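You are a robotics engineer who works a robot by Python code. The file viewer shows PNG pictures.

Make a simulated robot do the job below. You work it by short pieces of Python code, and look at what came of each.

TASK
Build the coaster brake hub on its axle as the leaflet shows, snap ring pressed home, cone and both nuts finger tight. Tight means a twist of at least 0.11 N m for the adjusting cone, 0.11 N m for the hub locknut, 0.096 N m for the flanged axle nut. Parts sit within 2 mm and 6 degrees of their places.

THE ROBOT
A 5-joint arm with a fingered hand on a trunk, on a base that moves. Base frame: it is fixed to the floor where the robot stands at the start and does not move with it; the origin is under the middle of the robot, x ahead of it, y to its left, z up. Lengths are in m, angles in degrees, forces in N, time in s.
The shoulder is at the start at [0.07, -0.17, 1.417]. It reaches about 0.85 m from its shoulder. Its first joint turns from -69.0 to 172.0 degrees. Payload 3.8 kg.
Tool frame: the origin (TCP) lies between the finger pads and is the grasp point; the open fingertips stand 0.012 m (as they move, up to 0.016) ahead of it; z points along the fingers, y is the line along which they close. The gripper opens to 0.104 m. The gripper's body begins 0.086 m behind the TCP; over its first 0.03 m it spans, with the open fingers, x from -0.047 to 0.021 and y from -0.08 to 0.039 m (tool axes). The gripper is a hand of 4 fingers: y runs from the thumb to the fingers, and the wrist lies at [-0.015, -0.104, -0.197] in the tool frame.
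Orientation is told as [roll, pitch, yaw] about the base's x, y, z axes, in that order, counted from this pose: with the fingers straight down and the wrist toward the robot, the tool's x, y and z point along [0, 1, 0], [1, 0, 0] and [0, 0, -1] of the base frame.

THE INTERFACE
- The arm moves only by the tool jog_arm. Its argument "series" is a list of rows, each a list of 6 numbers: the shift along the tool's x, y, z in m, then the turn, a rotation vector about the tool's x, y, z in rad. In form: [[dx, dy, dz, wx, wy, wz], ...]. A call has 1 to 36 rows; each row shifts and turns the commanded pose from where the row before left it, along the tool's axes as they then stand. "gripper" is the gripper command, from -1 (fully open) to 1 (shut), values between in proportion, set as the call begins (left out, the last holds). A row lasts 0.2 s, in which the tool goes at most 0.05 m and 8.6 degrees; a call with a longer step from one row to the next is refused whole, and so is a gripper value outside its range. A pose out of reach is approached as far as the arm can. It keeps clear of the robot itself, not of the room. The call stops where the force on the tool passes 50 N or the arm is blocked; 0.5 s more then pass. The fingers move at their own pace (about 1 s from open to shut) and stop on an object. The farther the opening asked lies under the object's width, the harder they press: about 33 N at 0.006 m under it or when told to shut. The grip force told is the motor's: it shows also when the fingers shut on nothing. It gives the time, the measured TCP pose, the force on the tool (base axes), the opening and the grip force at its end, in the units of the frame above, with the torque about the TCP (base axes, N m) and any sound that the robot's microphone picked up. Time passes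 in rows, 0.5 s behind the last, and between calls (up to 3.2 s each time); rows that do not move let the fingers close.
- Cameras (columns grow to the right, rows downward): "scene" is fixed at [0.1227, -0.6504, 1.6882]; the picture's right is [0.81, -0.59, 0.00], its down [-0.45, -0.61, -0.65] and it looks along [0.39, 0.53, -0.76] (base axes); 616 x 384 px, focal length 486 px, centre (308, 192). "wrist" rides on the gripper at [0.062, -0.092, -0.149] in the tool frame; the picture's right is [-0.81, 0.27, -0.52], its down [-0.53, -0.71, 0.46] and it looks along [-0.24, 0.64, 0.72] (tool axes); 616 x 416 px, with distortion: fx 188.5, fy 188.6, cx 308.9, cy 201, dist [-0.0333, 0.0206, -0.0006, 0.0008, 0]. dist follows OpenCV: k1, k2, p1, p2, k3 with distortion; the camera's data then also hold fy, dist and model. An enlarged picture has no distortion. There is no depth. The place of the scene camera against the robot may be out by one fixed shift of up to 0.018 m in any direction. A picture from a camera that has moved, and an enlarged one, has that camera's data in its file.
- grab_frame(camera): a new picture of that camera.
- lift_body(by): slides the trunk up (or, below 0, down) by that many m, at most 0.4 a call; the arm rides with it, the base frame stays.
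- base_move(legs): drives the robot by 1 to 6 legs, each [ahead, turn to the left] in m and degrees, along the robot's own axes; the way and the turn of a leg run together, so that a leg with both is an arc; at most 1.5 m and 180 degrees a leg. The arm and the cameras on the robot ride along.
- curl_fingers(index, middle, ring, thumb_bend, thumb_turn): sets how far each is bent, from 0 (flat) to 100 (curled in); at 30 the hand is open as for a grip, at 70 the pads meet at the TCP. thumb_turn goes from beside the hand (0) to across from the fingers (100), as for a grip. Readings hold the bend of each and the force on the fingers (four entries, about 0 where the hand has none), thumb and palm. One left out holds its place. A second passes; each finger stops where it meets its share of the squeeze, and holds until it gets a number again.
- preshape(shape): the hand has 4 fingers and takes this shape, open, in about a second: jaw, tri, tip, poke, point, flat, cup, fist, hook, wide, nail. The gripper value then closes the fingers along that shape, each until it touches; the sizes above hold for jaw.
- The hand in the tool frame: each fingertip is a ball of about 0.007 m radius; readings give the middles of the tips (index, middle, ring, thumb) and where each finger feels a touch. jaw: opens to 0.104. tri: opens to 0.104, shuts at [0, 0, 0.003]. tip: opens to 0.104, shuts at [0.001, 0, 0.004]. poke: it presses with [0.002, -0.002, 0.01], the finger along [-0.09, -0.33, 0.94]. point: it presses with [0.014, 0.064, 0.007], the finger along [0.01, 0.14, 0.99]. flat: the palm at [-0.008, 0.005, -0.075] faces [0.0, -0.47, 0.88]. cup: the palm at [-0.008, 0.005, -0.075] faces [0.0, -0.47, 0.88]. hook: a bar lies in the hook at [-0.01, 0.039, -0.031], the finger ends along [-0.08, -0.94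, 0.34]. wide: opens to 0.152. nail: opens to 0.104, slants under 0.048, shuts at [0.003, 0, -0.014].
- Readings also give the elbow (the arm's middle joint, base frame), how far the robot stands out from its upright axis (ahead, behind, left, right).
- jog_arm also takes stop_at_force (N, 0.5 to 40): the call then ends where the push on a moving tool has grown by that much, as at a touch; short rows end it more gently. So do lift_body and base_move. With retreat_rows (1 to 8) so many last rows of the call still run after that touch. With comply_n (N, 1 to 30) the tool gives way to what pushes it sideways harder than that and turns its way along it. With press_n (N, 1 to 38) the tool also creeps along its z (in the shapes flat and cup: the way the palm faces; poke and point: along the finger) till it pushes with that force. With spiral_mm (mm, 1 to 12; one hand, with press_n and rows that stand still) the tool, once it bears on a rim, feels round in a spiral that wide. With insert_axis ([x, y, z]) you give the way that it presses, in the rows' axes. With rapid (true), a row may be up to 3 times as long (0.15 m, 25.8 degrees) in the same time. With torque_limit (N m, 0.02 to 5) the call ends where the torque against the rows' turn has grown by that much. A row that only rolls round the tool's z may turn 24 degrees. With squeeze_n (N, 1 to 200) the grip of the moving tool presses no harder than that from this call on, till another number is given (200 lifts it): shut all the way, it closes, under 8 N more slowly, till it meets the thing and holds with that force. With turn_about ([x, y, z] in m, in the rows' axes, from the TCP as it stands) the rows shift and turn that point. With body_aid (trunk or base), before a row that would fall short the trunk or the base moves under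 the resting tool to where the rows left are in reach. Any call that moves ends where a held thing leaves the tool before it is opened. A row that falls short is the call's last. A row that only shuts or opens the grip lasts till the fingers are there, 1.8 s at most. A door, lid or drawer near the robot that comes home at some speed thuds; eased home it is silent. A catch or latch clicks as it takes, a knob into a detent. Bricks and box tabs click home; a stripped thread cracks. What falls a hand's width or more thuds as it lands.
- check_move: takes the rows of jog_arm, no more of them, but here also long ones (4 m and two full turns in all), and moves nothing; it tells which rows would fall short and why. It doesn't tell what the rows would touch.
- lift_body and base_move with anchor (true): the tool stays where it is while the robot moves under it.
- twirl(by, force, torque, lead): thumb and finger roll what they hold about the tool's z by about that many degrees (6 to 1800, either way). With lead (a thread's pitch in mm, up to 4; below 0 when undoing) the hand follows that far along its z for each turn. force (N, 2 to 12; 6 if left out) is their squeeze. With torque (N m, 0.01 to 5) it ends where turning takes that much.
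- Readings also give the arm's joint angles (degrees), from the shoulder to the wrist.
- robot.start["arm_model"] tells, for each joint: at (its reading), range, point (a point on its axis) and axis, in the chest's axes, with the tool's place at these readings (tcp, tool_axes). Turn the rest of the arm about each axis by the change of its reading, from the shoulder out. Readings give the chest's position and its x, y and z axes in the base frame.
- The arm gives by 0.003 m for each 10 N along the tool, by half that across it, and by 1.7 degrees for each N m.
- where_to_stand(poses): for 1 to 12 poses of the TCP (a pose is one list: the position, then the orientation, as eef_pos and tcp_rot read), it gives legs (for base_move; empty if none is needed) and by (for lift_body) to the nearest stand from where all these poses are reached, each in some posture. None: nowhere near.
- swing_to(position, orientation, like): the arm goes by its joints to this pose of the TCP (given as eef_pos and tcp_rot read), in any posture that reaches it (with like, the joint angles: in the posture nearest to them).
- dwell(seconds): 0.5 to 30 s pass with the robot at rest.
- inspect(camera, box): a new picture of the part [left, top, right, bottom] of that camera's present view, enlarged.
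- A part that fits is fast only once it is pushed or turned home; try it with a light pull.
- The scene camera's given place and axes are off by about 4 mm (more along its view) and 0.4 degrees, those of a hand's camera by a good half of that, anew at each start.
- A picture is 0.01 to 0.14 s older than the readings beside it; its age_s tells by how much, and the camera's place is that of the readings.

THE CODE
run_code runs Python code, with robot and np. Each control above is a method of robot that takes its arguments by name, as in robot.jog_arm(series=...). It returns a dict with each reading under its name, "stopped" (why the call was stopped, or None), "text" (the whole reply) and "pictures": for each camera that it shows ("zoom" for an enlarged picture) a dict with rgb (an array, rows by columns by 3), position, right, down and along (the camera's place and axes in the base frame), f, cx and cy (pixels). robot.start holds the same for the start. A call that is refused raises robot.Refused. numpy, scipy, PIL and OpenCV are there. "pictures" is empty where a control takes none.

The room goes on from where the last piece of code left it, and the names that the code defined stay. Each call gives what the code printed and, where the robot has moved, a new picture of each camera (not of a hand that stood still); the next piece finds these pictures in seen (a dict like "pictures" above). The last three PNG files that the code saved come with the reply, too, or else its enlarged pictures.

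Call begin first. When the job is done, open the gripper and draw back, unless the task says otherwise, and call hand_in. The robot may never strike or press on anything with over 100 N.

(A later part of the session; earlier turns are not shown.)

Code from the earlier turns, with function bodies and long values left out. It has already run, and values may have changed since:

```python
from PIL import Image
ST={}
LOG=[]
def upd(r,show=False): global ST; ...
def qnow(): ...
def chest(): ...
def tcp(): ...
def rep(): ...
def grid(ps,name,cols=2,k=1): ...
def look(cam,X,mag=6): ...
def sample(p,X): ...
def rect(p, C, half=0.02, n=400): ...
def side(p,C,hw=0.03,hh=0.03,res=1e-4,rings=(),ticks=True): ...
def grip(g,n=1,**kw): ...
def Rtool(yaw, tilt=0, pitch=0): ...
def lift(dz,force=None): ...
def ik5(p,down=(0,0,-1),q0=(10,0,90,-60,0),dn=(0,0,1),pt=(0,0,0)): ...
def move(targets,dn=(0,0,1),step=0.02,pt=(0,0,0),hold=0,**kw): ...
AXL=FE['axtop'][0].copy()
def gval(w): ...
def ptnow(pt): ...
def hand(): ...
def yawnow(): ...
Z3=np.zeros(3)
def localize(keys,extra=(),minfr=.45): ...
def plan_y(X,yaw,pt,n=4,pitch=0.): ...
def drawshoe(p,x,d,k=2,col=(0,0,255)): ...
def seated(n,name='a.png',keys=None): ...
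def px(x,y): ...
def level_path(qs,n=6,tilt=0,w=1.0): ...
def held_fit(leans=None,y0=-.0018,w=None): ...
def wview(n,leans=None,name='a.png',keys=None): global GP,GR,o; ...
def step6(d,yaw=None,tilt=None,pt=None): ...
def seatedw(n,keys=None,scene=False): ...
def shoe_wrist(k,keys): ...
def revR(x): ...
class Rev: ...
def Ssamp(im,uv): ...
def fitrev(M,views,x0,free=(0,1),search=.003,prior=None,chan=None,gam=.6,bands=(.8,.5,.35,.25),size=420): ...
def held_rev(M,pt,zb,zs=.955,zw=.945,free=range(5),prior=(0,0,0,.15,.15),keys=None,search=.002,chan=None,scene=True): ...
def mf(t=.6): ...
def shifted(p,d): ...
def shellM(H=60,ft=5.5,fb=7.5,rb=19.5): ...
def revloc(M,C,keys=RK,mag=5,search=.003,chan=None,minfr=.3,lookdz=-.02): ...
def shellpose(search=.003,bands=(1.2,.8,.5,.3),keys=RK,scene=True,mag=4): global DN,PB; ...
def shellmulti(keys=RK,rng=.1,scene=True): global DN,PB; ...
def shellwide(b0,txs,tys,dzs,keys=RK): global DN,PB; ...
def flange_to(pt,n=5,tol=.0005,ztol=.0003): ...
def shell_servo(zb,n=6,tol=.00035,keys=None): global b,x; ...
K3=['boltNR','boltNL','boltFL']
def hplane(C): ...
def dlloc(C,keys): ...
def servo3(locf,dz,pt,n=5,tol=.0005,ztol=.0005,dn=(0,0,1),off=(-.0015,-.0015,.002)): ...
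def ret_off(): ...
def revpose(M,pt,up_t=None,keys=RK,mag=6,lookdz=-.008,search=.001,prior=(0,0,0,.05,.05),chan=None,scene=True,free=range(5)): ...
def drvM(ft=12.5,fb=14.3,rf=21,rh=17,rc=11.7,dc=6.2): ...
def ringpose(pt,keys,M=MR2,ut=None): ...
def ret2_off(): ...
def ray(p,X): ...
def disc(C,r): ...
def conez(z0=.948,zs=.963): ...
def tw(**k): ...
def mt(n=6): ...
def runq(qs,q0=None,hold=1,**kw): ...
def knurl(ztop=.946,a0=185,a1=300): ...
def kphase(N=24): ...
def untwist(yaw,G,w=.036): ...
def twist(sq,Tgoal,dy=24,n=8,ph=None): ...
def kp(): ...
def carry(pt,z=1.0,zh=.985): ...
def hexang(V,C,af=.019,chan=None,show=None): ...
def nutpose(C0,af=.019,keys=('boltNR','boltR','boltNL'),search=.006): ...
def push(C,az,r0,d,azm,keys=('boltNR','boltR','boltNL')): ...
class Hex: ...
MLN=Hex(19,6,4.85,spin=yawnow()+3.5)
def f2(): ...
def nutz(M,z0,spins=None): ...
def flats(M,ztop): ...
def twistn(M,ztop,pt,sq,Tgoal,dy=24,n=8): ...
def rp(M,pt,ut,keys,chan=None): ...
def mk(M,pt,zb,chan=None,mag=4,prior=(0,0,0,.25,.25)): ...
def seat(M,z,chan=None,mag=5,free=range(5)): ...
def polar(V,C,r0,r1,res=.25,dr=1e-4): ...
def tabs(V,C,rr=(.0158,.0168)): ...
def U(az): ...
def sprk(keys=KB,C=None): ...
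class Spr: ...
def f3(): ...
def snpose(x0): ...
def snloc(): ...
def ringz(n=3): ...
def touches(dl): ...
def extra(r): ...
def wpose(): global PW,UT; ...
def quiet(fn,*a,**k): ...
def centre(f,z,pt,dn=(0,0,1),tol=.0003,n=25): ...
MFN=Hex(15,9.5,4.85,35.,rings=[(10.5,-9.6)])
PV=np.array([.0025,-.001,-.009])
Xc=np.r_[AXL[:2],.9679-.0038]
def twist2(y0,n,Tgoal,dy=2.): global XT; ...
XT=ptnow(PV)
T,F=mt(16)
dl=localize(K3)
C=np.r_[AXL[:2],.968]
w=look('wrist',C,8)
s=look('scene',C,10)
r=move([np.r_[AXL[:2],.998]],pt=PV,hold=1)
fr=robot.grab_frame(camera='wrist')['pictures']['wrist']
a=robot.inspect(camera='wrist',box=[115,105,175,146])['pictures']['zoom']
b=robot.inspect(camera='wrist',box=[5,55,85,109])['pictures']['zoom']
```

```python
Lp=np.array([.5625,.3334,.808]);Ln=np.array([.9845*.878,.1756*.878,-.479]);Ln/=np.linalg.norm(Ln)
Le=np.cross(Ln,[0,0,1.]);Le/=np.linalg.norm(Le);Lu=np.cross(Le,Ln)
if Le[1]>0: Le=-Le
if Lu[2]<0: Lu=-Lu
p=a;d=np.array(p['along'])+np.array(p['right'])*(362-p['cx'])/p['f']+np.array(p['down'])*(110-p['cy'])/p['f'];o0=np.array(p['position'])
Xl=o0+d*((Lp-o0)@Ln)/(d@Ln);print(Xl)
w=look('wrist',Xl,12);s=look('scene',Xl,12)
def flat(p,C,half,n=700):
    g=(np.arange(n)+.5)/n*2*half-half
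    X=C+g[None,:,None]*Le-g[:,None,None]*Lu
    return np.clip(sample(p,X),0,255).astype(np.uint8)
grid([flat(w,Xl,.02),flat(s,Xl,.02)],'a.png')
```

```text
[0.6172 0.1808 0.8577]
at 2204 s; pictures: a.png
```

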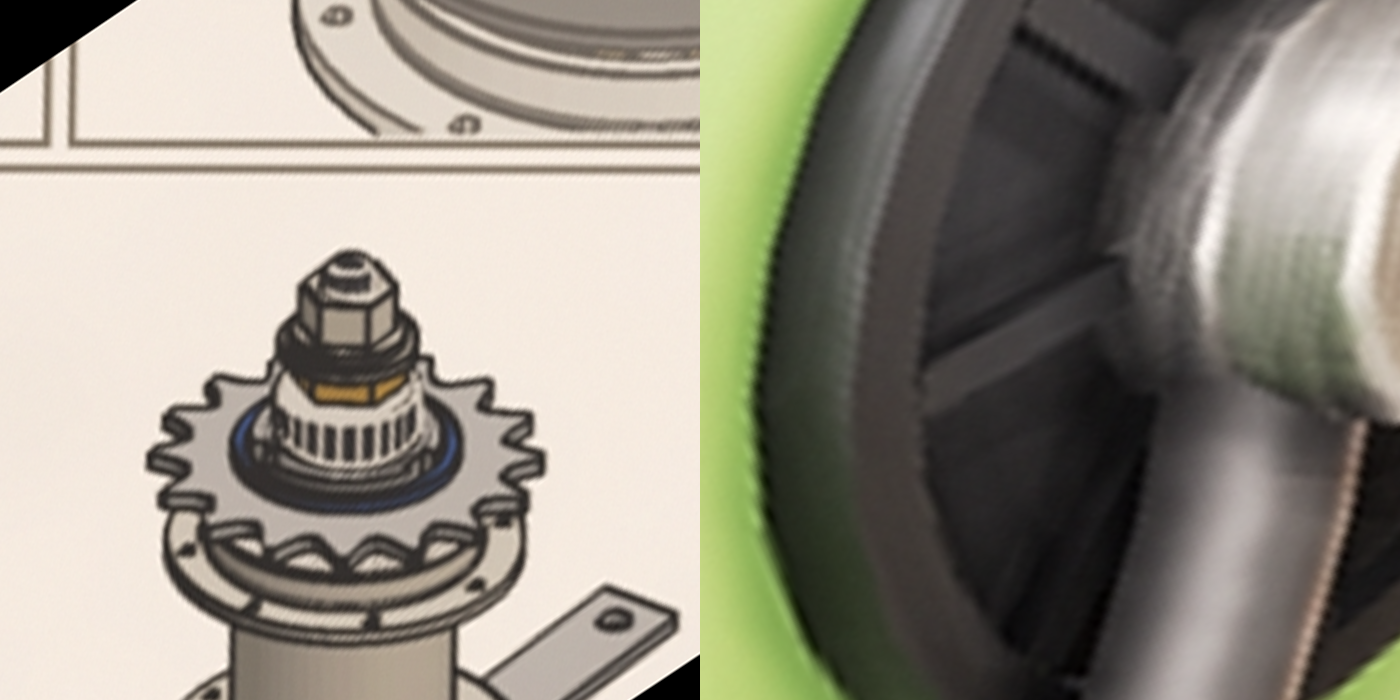

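```python
r=grip(gval(.028),4);hand()
e=quiet(servo3,dlloc(Xc,K3),.014,PV,n=4,tol=.0008,ztol=.001,off=(-.001,-.001,.001));print(e)
r=lift(-.014+e[2],2);print(r['stopped'])
dl=localize(K3);YW=20.
r=runq(plan_y(Xc+dl,YW,PV,5));rep()
for i in range(12):
    dl=quiet(localize,K3);e=Xc+dl-ptnow(PV);et=tcp()[1].T@e;print('err tool',(et*1e3).round(2))
    if abs(et[0])<.0003 and np.linalg.norm(e)<.0008: break
    r=runq(quiet(plan_y,ptnow(PV)+.7*e,YW,PV,1))
r=grip(1,5,squeeze_n=6);hand()
r=grip(1,3,squeeze_n=10);hand();print(mt(4))
tp=np.array(ST['fingertips'])[[0,3]]
if abs(tp[0,0]-.003)<.0022 and abs(tp[1,0]-.003)<.0022:
    XT=ptnow(PV);yy=twist2(yawnow(),3,.135)
```

```text
nail open 0.028 bend [71.0, 93.0, 95.0, 50.0, 100.0] tips [[0.0024, 0.0207, -0.0149], [-0.0086, -0.0043, -0.0473], [-0.0247, -0.0068, -0.0552], [0.0019, -0.0216, -0.0152]] ff [0.1, 0.0, 0.0, 0.0, 0.0, 0.0] grip 0.1 touch None
[-0.0004  0.0003 -0.0008]
None
seen-known [-0.09 -0.07 -1.26] ['boltNR', 'boltNL', 'boltFL'] [0.15, 0.11, 0.09]
  end q [  4.3  -0.3  98.7 -65.  -15.7] tilt -9.4
t 2209.3 tcp [ 0.5232 -0.0939  0.9531] [-9.3  0.  20. ] eef [ 0.5246 -0.095   0.9536] q [  4.2  -0.3  98.6 -64.8 -15.7] F [0.2, 0.2, 0.3] open 0.028 grip 0.1 
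err tool [-0.15 -0.38 -0.59]
nail open 0.011 bend [74.0, 100.0, 100.0, 50.0, 100.0] tips [[0.0034, 0.0116, -0.014], [-0.0081, -0.0029, -0.0579], [-0.0249, -0.0065, -0.0652], [0.0019, -0.0133, -0.0153]] ff [6.4, 0.0, 0.1, 0.1, 4.3, 0.0] grip 6.2 touch [[0.0017, 0.0071, -0.01], None, None, [0.0001, -0.0085, -0.0095]]
nail open 0.0101 bend [74.0, 100.0, 100.0, 50.0, 100.0] tips [[0.0048, 0.0119, -0.0131], [-0.0076, -0.0019, -0.0581], [-0.025, -0.0033, -0.0654], [0.0033, -0.0143, -0.0156]] ff [9.8, 0.1, 0.0, 0.1, 7.5, 0.0] grip 10.1 touch [[0.0026, 0.0066, -0.0103], None, None, [-0.0001, -0.0077, -0.0089]]
(array([ 0.0275,  0.03  , -0.0275]), array([ 2.5425, -0.135 ,  2.0625]))
0 yaw 18.4 Tz -0.004 Ftool [-0.7  0.9 -1.2] flats 14.5 tips [[4.8, 11.9, -13.1], [1.3, -13.7, -15.3]] 9.4 8.5
1 yaw 16.4 Tz 0.036 Ftool [ 0.8  2.3 -2.4] flats 13.0 tips [[4.8, 11.9, -13.1], [1.3, -13.7, -15.3]] 10.2 8.1
2 yaw 14.2 Tz 0.073 Ftool [ 0.8  2.6 -2.6] flats 13.5 tips [[4.8, 11.9, -13.1], [1.3, -13.7, -15.3]] 10.1 7.8
at 2220 s; pictures: scene, wrist, 5715_zoom.png, 5720_zoom.png, 5725_zoom.png
```

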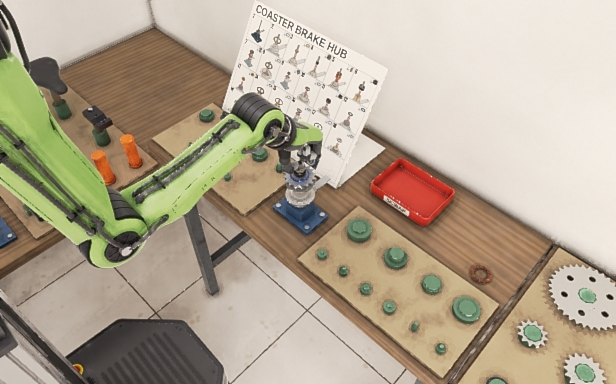

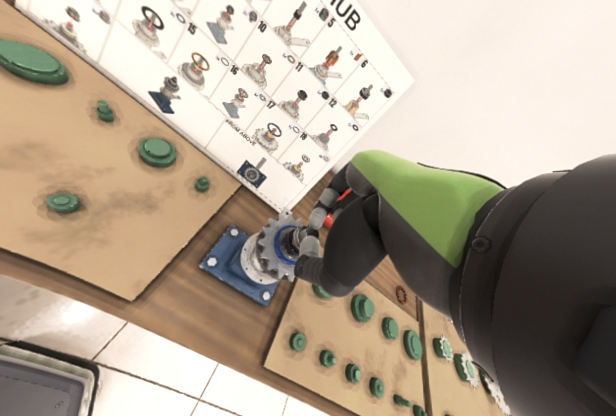

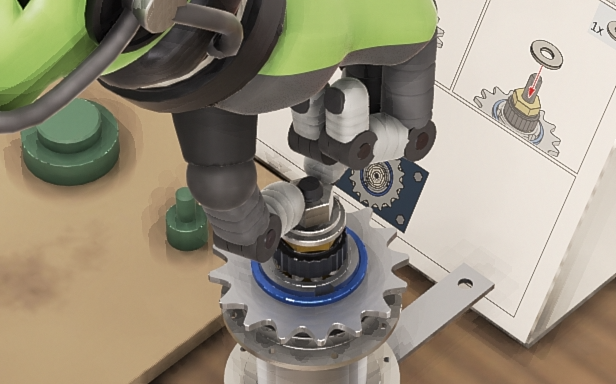

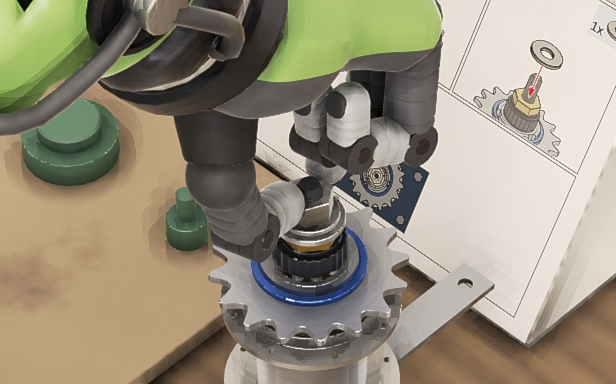

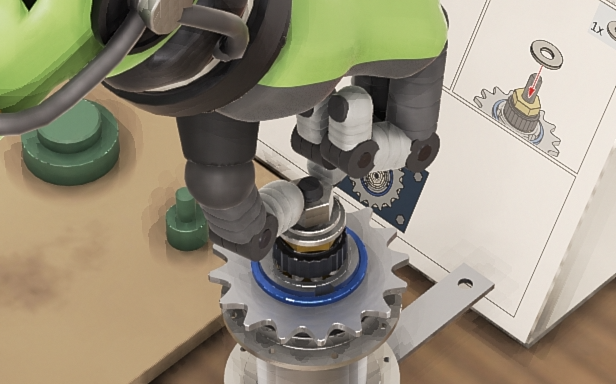

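```python
r=grip(1,3,squeeze_n=17);hand();print(mt(4))
yy=twist2(yy,8,.135)
T,F=mt(12);print('held',T,F,T[2]+np.cross(tcp()[0]-ptnow(PV),F)[2]);hand()
```

```text
nail open 0.0091 bend [74.0, 100.0, 100.0, 50.0, 100.0] tips [[0.0059, 0.0113, -0.0132], [-0.0076, -0.0019, -0.0581], [-0.025, -0.0033, -0.0654], [0.0037, -0.014, -0.0157]] ff [15.7, 0.0, 0.0, 0.0, 13.2, 0.0] grip 16.8 touch [[0.007, 0.0074, -0.0077], None, None, [0.0009, -0.0079, -0.0096]]
(array([ 0.0225, -0.0075, -0.085 ]), array([ 2.81  , -2.1025,  3.1475]))
0 yaw 12.0 Tz -0.015 Ftool [-5.   2.3 -4.1] flats 13.5 tips [[6.1, 11.4, -12.7], [3.5, -12.8, -15.0]] 16.1 14.4
1 yaw 10.2 Tz 0.088 Ftool [-5.7  1.4 -4.3] flats 20.0 tips [[5.0, 12.1, -12.7], [4.4, -14.0, -14.9]] 16.7 17.0
held [0.0675 0.0308 0.0883] [ 2.4317 -5.5583  4.8742] 0.08627946800010675
nail open 0.0085 bend [74.0, 100.0, 100.0, 50.0, 100.0] tips [[0.005, 0.0121, -0.0127], [-0.0076, -0.0019, -0.0581], [-0.025, -0.0033, -0.0654], [0.0044, -0.014, -0.0149]] ff [16.7, 0.0, 0.1, 0.1, 17.0, 0.0] grip 17.1 touch [[0.0009, 0.0074, -0.0078], None, None, [0.0034, -0.0079, -0.0086]]
at 2233 s; pictures: scene, wrist, 5736_zoom.png, 5741_zoom.png
```

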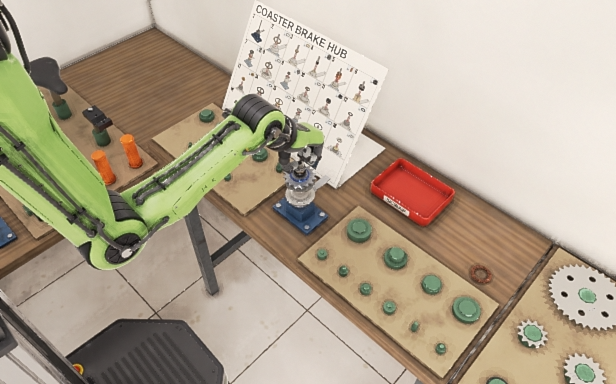

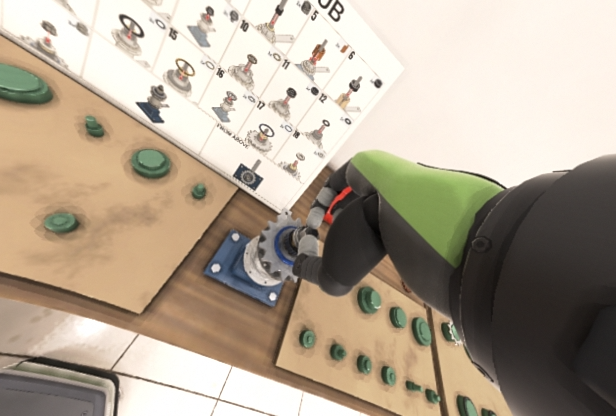

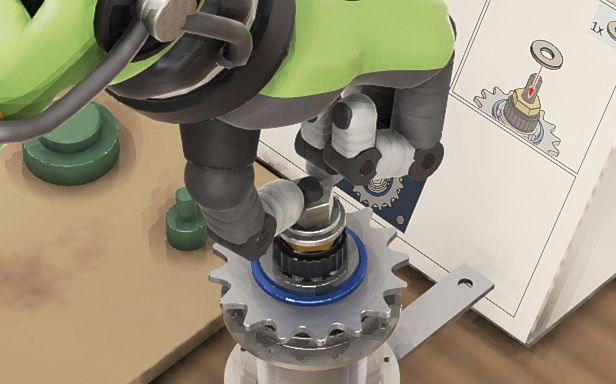

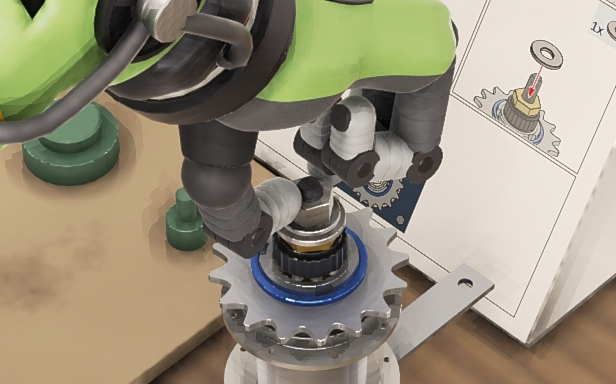

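```python
R_=tcp()[1];XT=XT-R_[:,0]*.0005+[0,0,.0006]
yy=twist2(yy+1,1,.135)
yy=twist2(yy,6,.135,dy=1.5)
T,F=mt(12);print('held',T,F,T[2]+np.cross(tcp()[0]-ptnow(PV),F)[2]);hand()
```

```text
0 yaw 8.8 Tz 0.113 Ftool [-2.4  4.2 -4.1] flats 16.5 tips [[5.0, 12.1, -12.7], [4.5, -12.6, -15.6]] 18.6 15.5
0 yaw 7.6 Tz 0.159 Ftool [ 1.3  1.5 -6. ] flats 15.5 tips [[5.0, 12.1, -12.7], [3.8, -14.1, -15.8]] 18.1 17.9
held [0.0067 0.0275 0.165 ] [0.9533 1.8733 5.8375] 0.16995628359470816
nail open 0.0086 bend [74.0, 100.0, 100.0, 50.0, 100.0] tips [[0.005, 0.0121, -0.0127], [-0.0076, -0.0019, -0.0581], [-0.025, -0.0033, -0.0654], [0.0038, -0.0141, -0.0158]] ff [18.2, 0.0, 0.0, 0.1, 17.9, 0.1] grip 17.0 touch [[0.0012, 0.007, -0.0075], None, None, [0.004, -0.009, -0.0084]]
at 2244 s; pictures: scene, wrist, 5759_zoom.png, 5764_zoom.png
```

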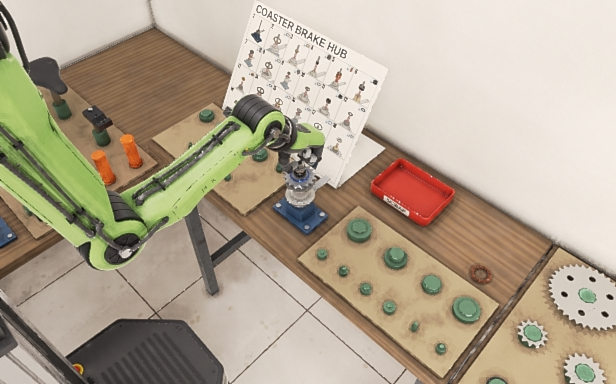

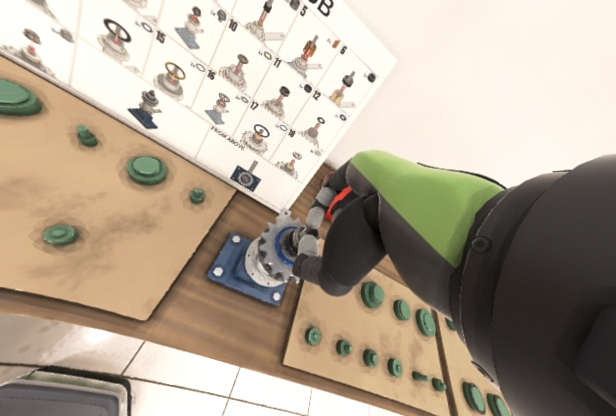

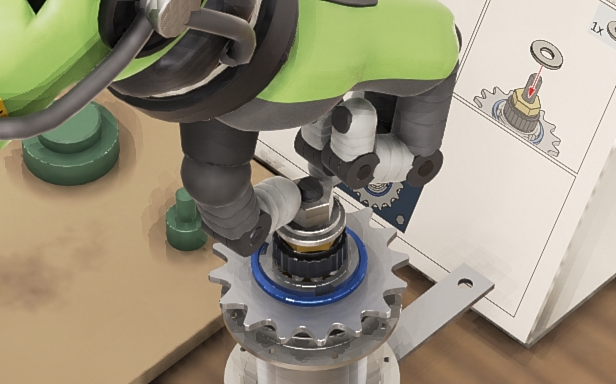

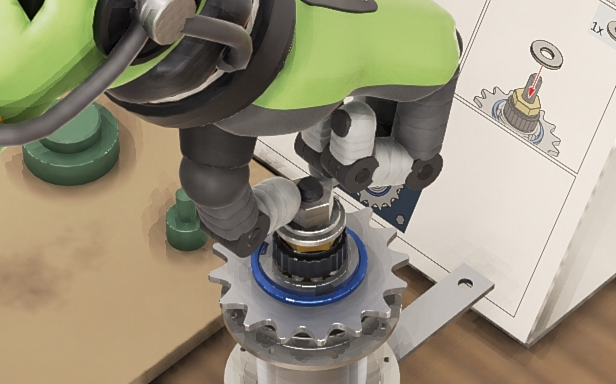

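```python
r=grip(gval(.032),4);hand();print(mf())
r=lift(.045,3);print(r['stopped']);r=move([np.r_[AXL[:2],1.01]],pt=PV,hold=1);rep()
x=nutz(MFN,.9675);v=nutz.vis
xs=ringz(1)
print('locknut flats',flats(MLN,.9539))
import collections
print(collections.Counter([k for L in LOG for k in L.keys() if 'sound' in k or 'heard' in k]))
print([(L['time'],l) for L in LOG for l in L['text'].split('\n') if any(w in l.lower() for w in ('crack','thud','click','sound','heard'))][-12:])
s=look('scene',np.r_[AXL[:2],.957],10)
grid([side(s,np.r_[AXL[:2],.957],.02,.02,res=7e-5),look('scene',np.r_[AXL[:2],.90],4)]+v,'a.png')
```

```text
nail open 0.0322 bend [69.0, 93.0, 95.0, 50.0, 100.0] tips [[0.0016, 0.024, -0.0136], [-0.008, -0.0043, -0.0472], [-0.025, -0.0077, -0.056], [0.0018, -0.0241, -0.015]] ff [0.1, 0.0, 0.0, 0.0, 0.0, 0.1] grip 0.1 touch None
[ 0.21 -0.1   0.1 ]
None
t 2250.5 tcp [ 0.5224 -0.0935  1.0018] [-0.2 -0.3  6.3] eef [ 0.5217 -0.0957  1.0038] q [  4.4   1.  101.3 -68.4   1.4] F [0.9, 0.2, -0.5] open 0.0322 grip 0.0 
seen-known [ 0.42  2.2  -1.75] ['boltNR', 'boltNL', 'boltFL'] [0.12, 0.05, 0.11]
   nut [0.54, 0.44] off [-0.   -0.09] top 0.9681 tilt [ 0.1 -0.3] flats 15.0 in tool [ 5.  -0.2 35.5]
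seen-known [ 0.42  2.2  -1.74] ['boltNR', 'boltNL', 'boltFL'] [0.12, 0.06, 0.1]
   sprocket [0.42, 0.38] 0.93074 ring [0.37, 0.42] [-0.43 -0.04] 0.93297 [ 0.3 -0.9] over 2.23
locknut flats 52.0
Counter({'heard': 1})
[(1742.3, 'heard: snap')]
at 2250 s; pictures: scene, wrist, a.png
```

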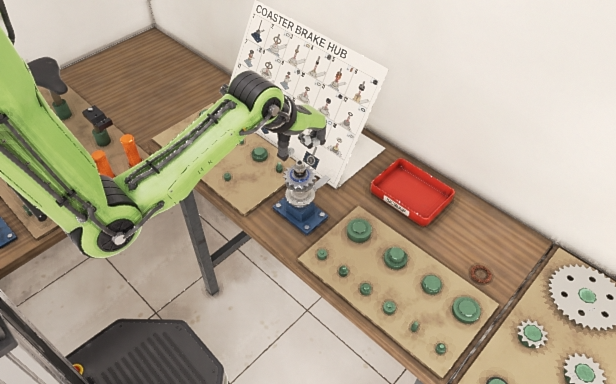

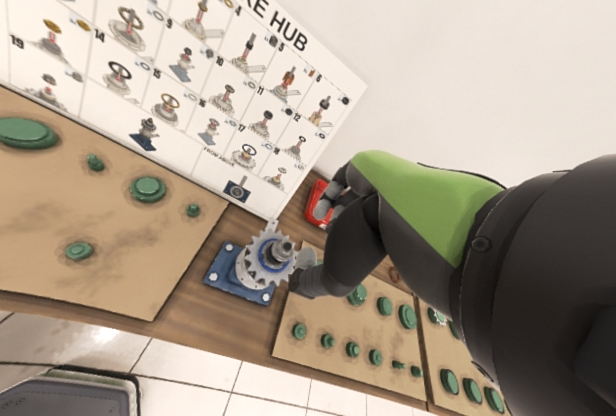

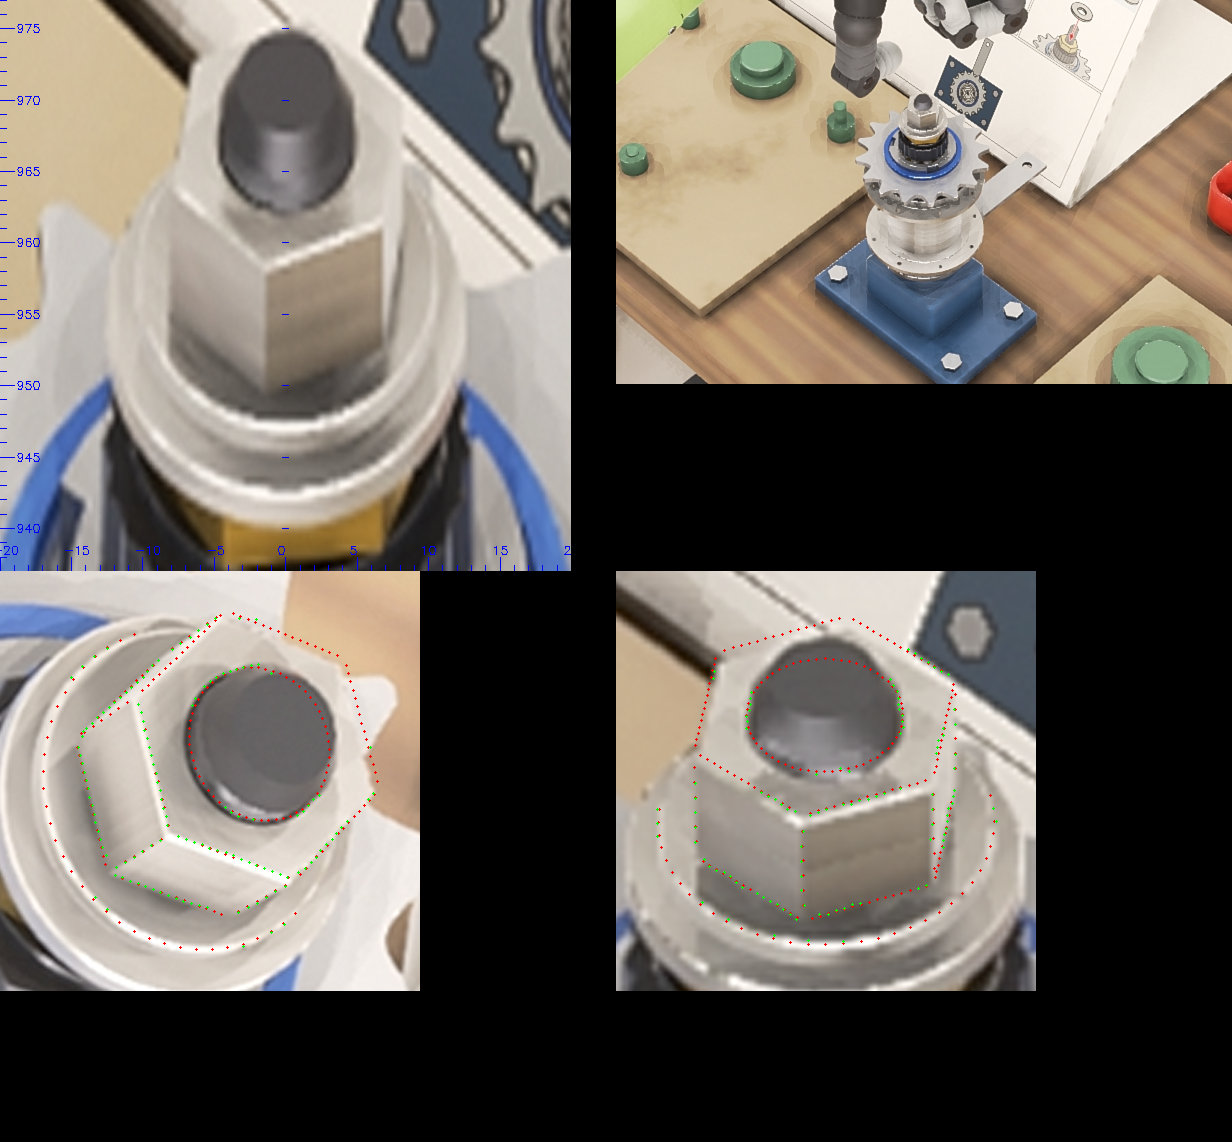

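```python
r=lift(.08);print(r['stopped'])
r=move([[.44,-.11,1.11]],pt=PV,hold=1);rep()
r=upd(robot.preshape(shape='jaw'));r=grip(-1,5,squeeze_n=200);hand();rep()
s1=robot.grab_frame(camera='scene')['pictures']['scene'];s0=robot.start['pictures']['scene']
grid([s0,s1],'b.png',cols=1,k=1.8)
i=[k for k,L in enumerate(LOG) if 'heard' in L][0];print(LOG[i]['time'],LOG[i]['eef_pos'],LOG[i]['ft_force'],LOG[i]['opening'],LOG[i]['heard'])
print('max force logged',max((round(float(np.linalg.norm(L['ft_force'])),1),L['time']) for L in LOG))
grid([look('scene',np.r_[AXL[:2],.90],4),look('scene',[.735,-.43,.81],4),look('scene',[.52,.2,.81],3),look('wrist',np.r_[AXL[:2],.90],4)],'a.png')
```

```text
None
t 2252.9 tcp [ 0.4424 -0.1126  1.1015] [0.  0.  3.5] eef [ 0.4419 -0.114   1.1028] q [ -2.6   3.1 130.9 -91.4   5.2] F [0.9, -0.1, -0.1] open 0.0322 grip 0.0 
jaw open 0.0977 bend [31.0, 30.0, 30.0, 34.0, 97.0] tips [[0.0055, 0.0583, 0.0034], [-0.011, 0.0588, 0.0038], [-0.0275, 0.0601, 0.0011], [0.0001, -0.06, 0.0008]] ff [0.0, 0.0, 0.1, 0.0, 0.0, 0.1] grip 0.0 touch None
t 2254.9 tcp [ 0.442  -0.1127  1.1014] [0.  0.1 3.4] eef [ 0.4421 -0.1138  1.1027] q [ -2.6   3.1 130.9 -91.5   5.2] F [0.06, -0.15, 0.16] open 0.0977 grip 0.0 
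1742.3 [0.5212, -0.0944, 0.9256] [0.4, 0.2, 0.6] 0.0311 snap
max force logged (25.5, 1330.5)
at 2256 s; pictures: scene, wrist, b.png, a.png
```

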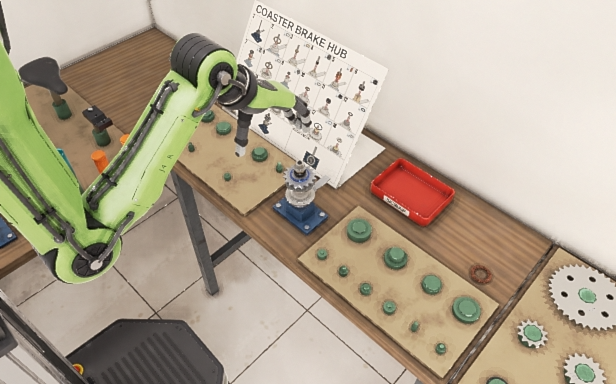

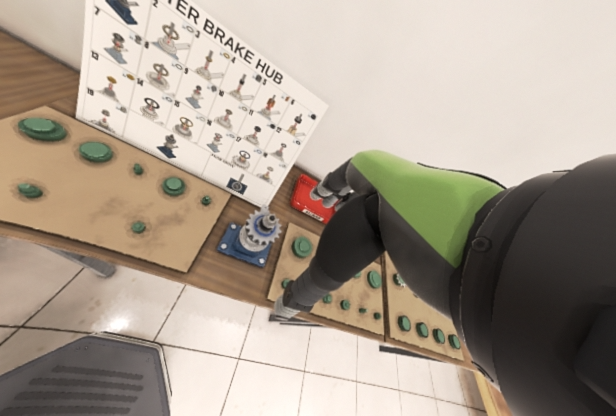

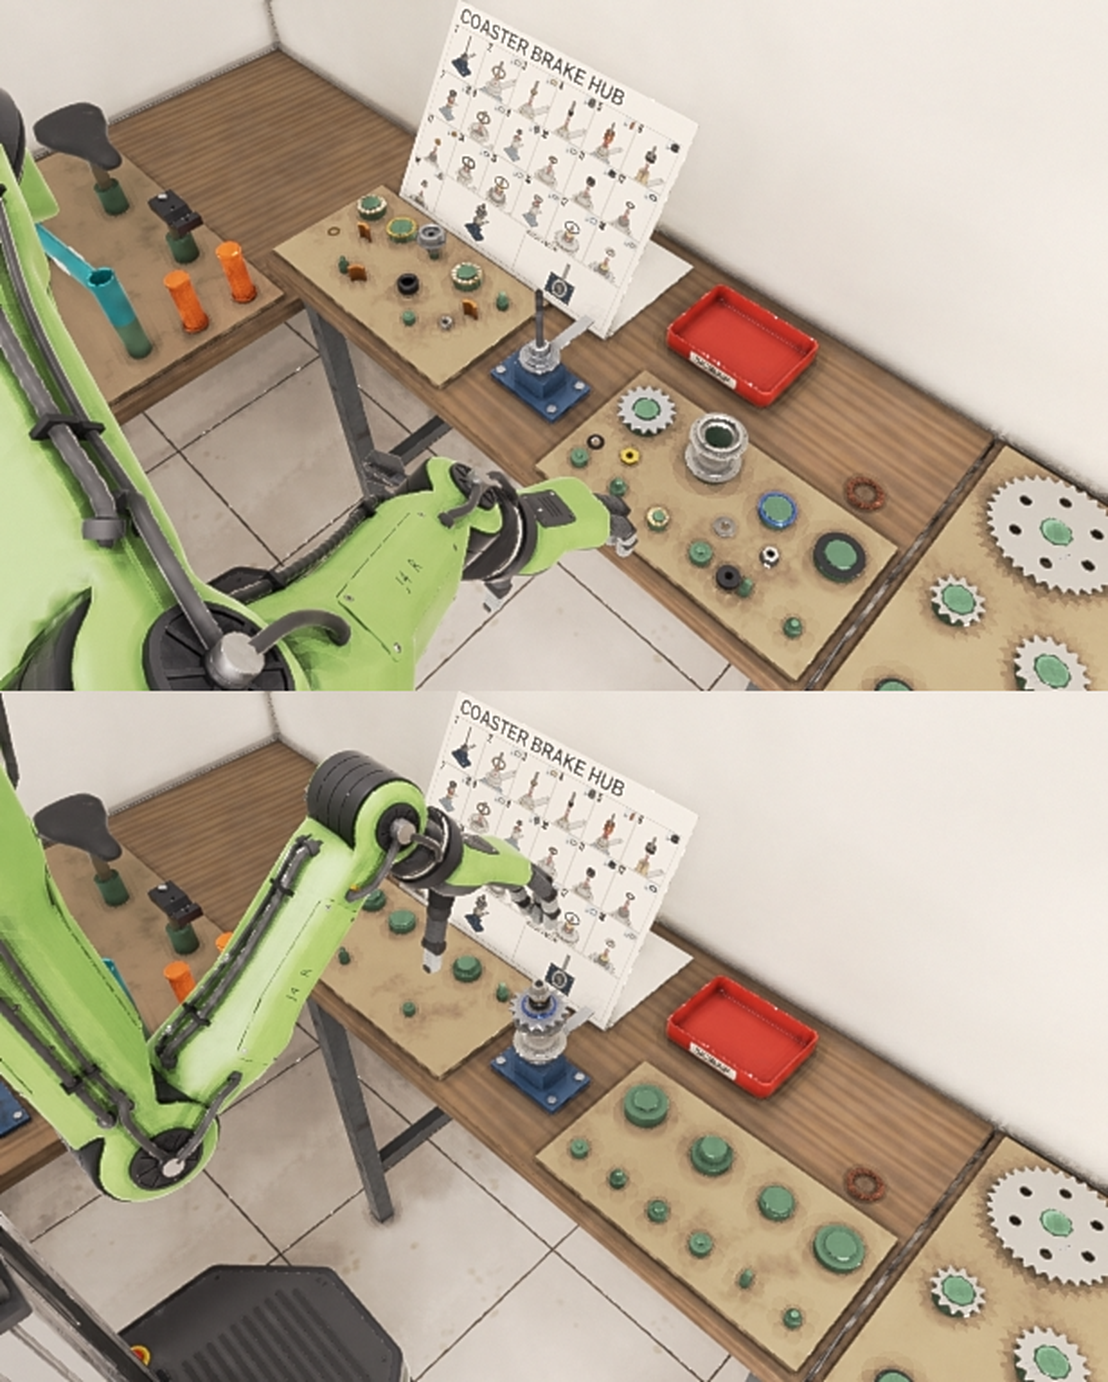

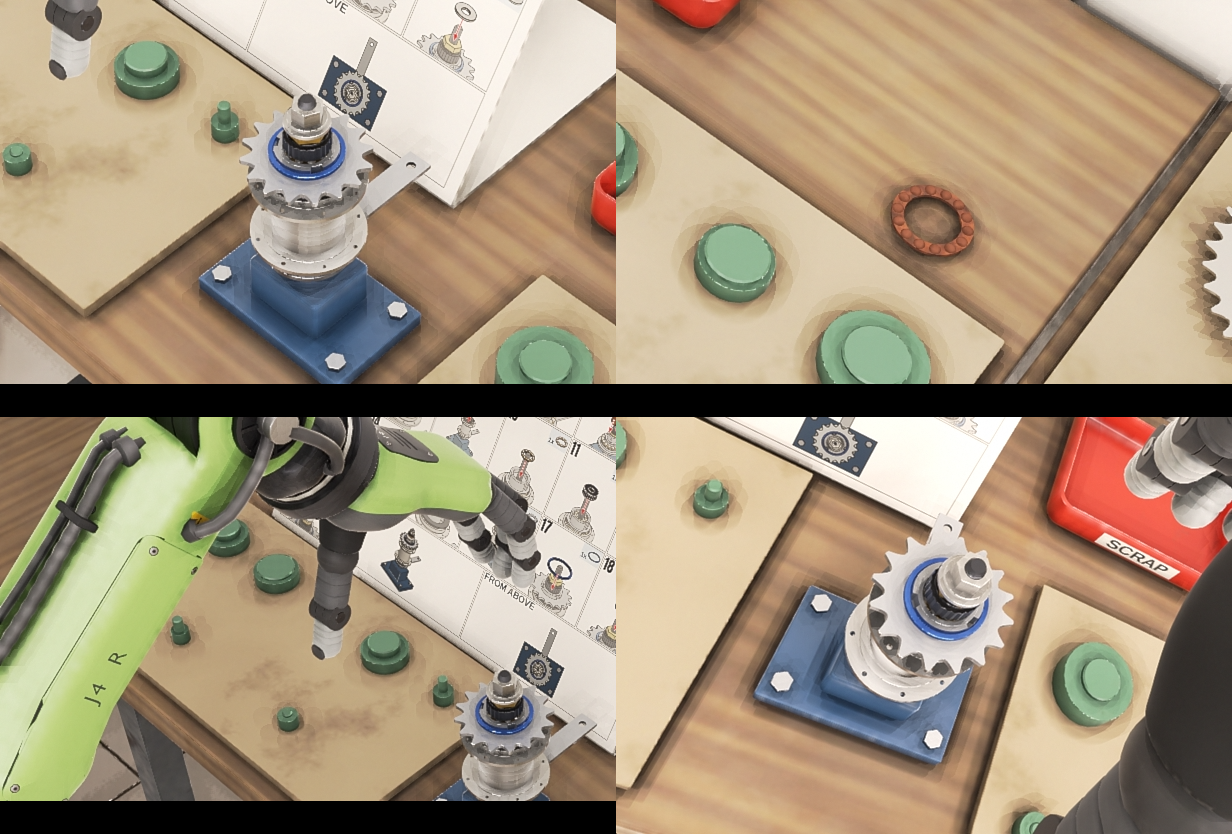

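Request:
hand_in()

```text
Handed in.
```

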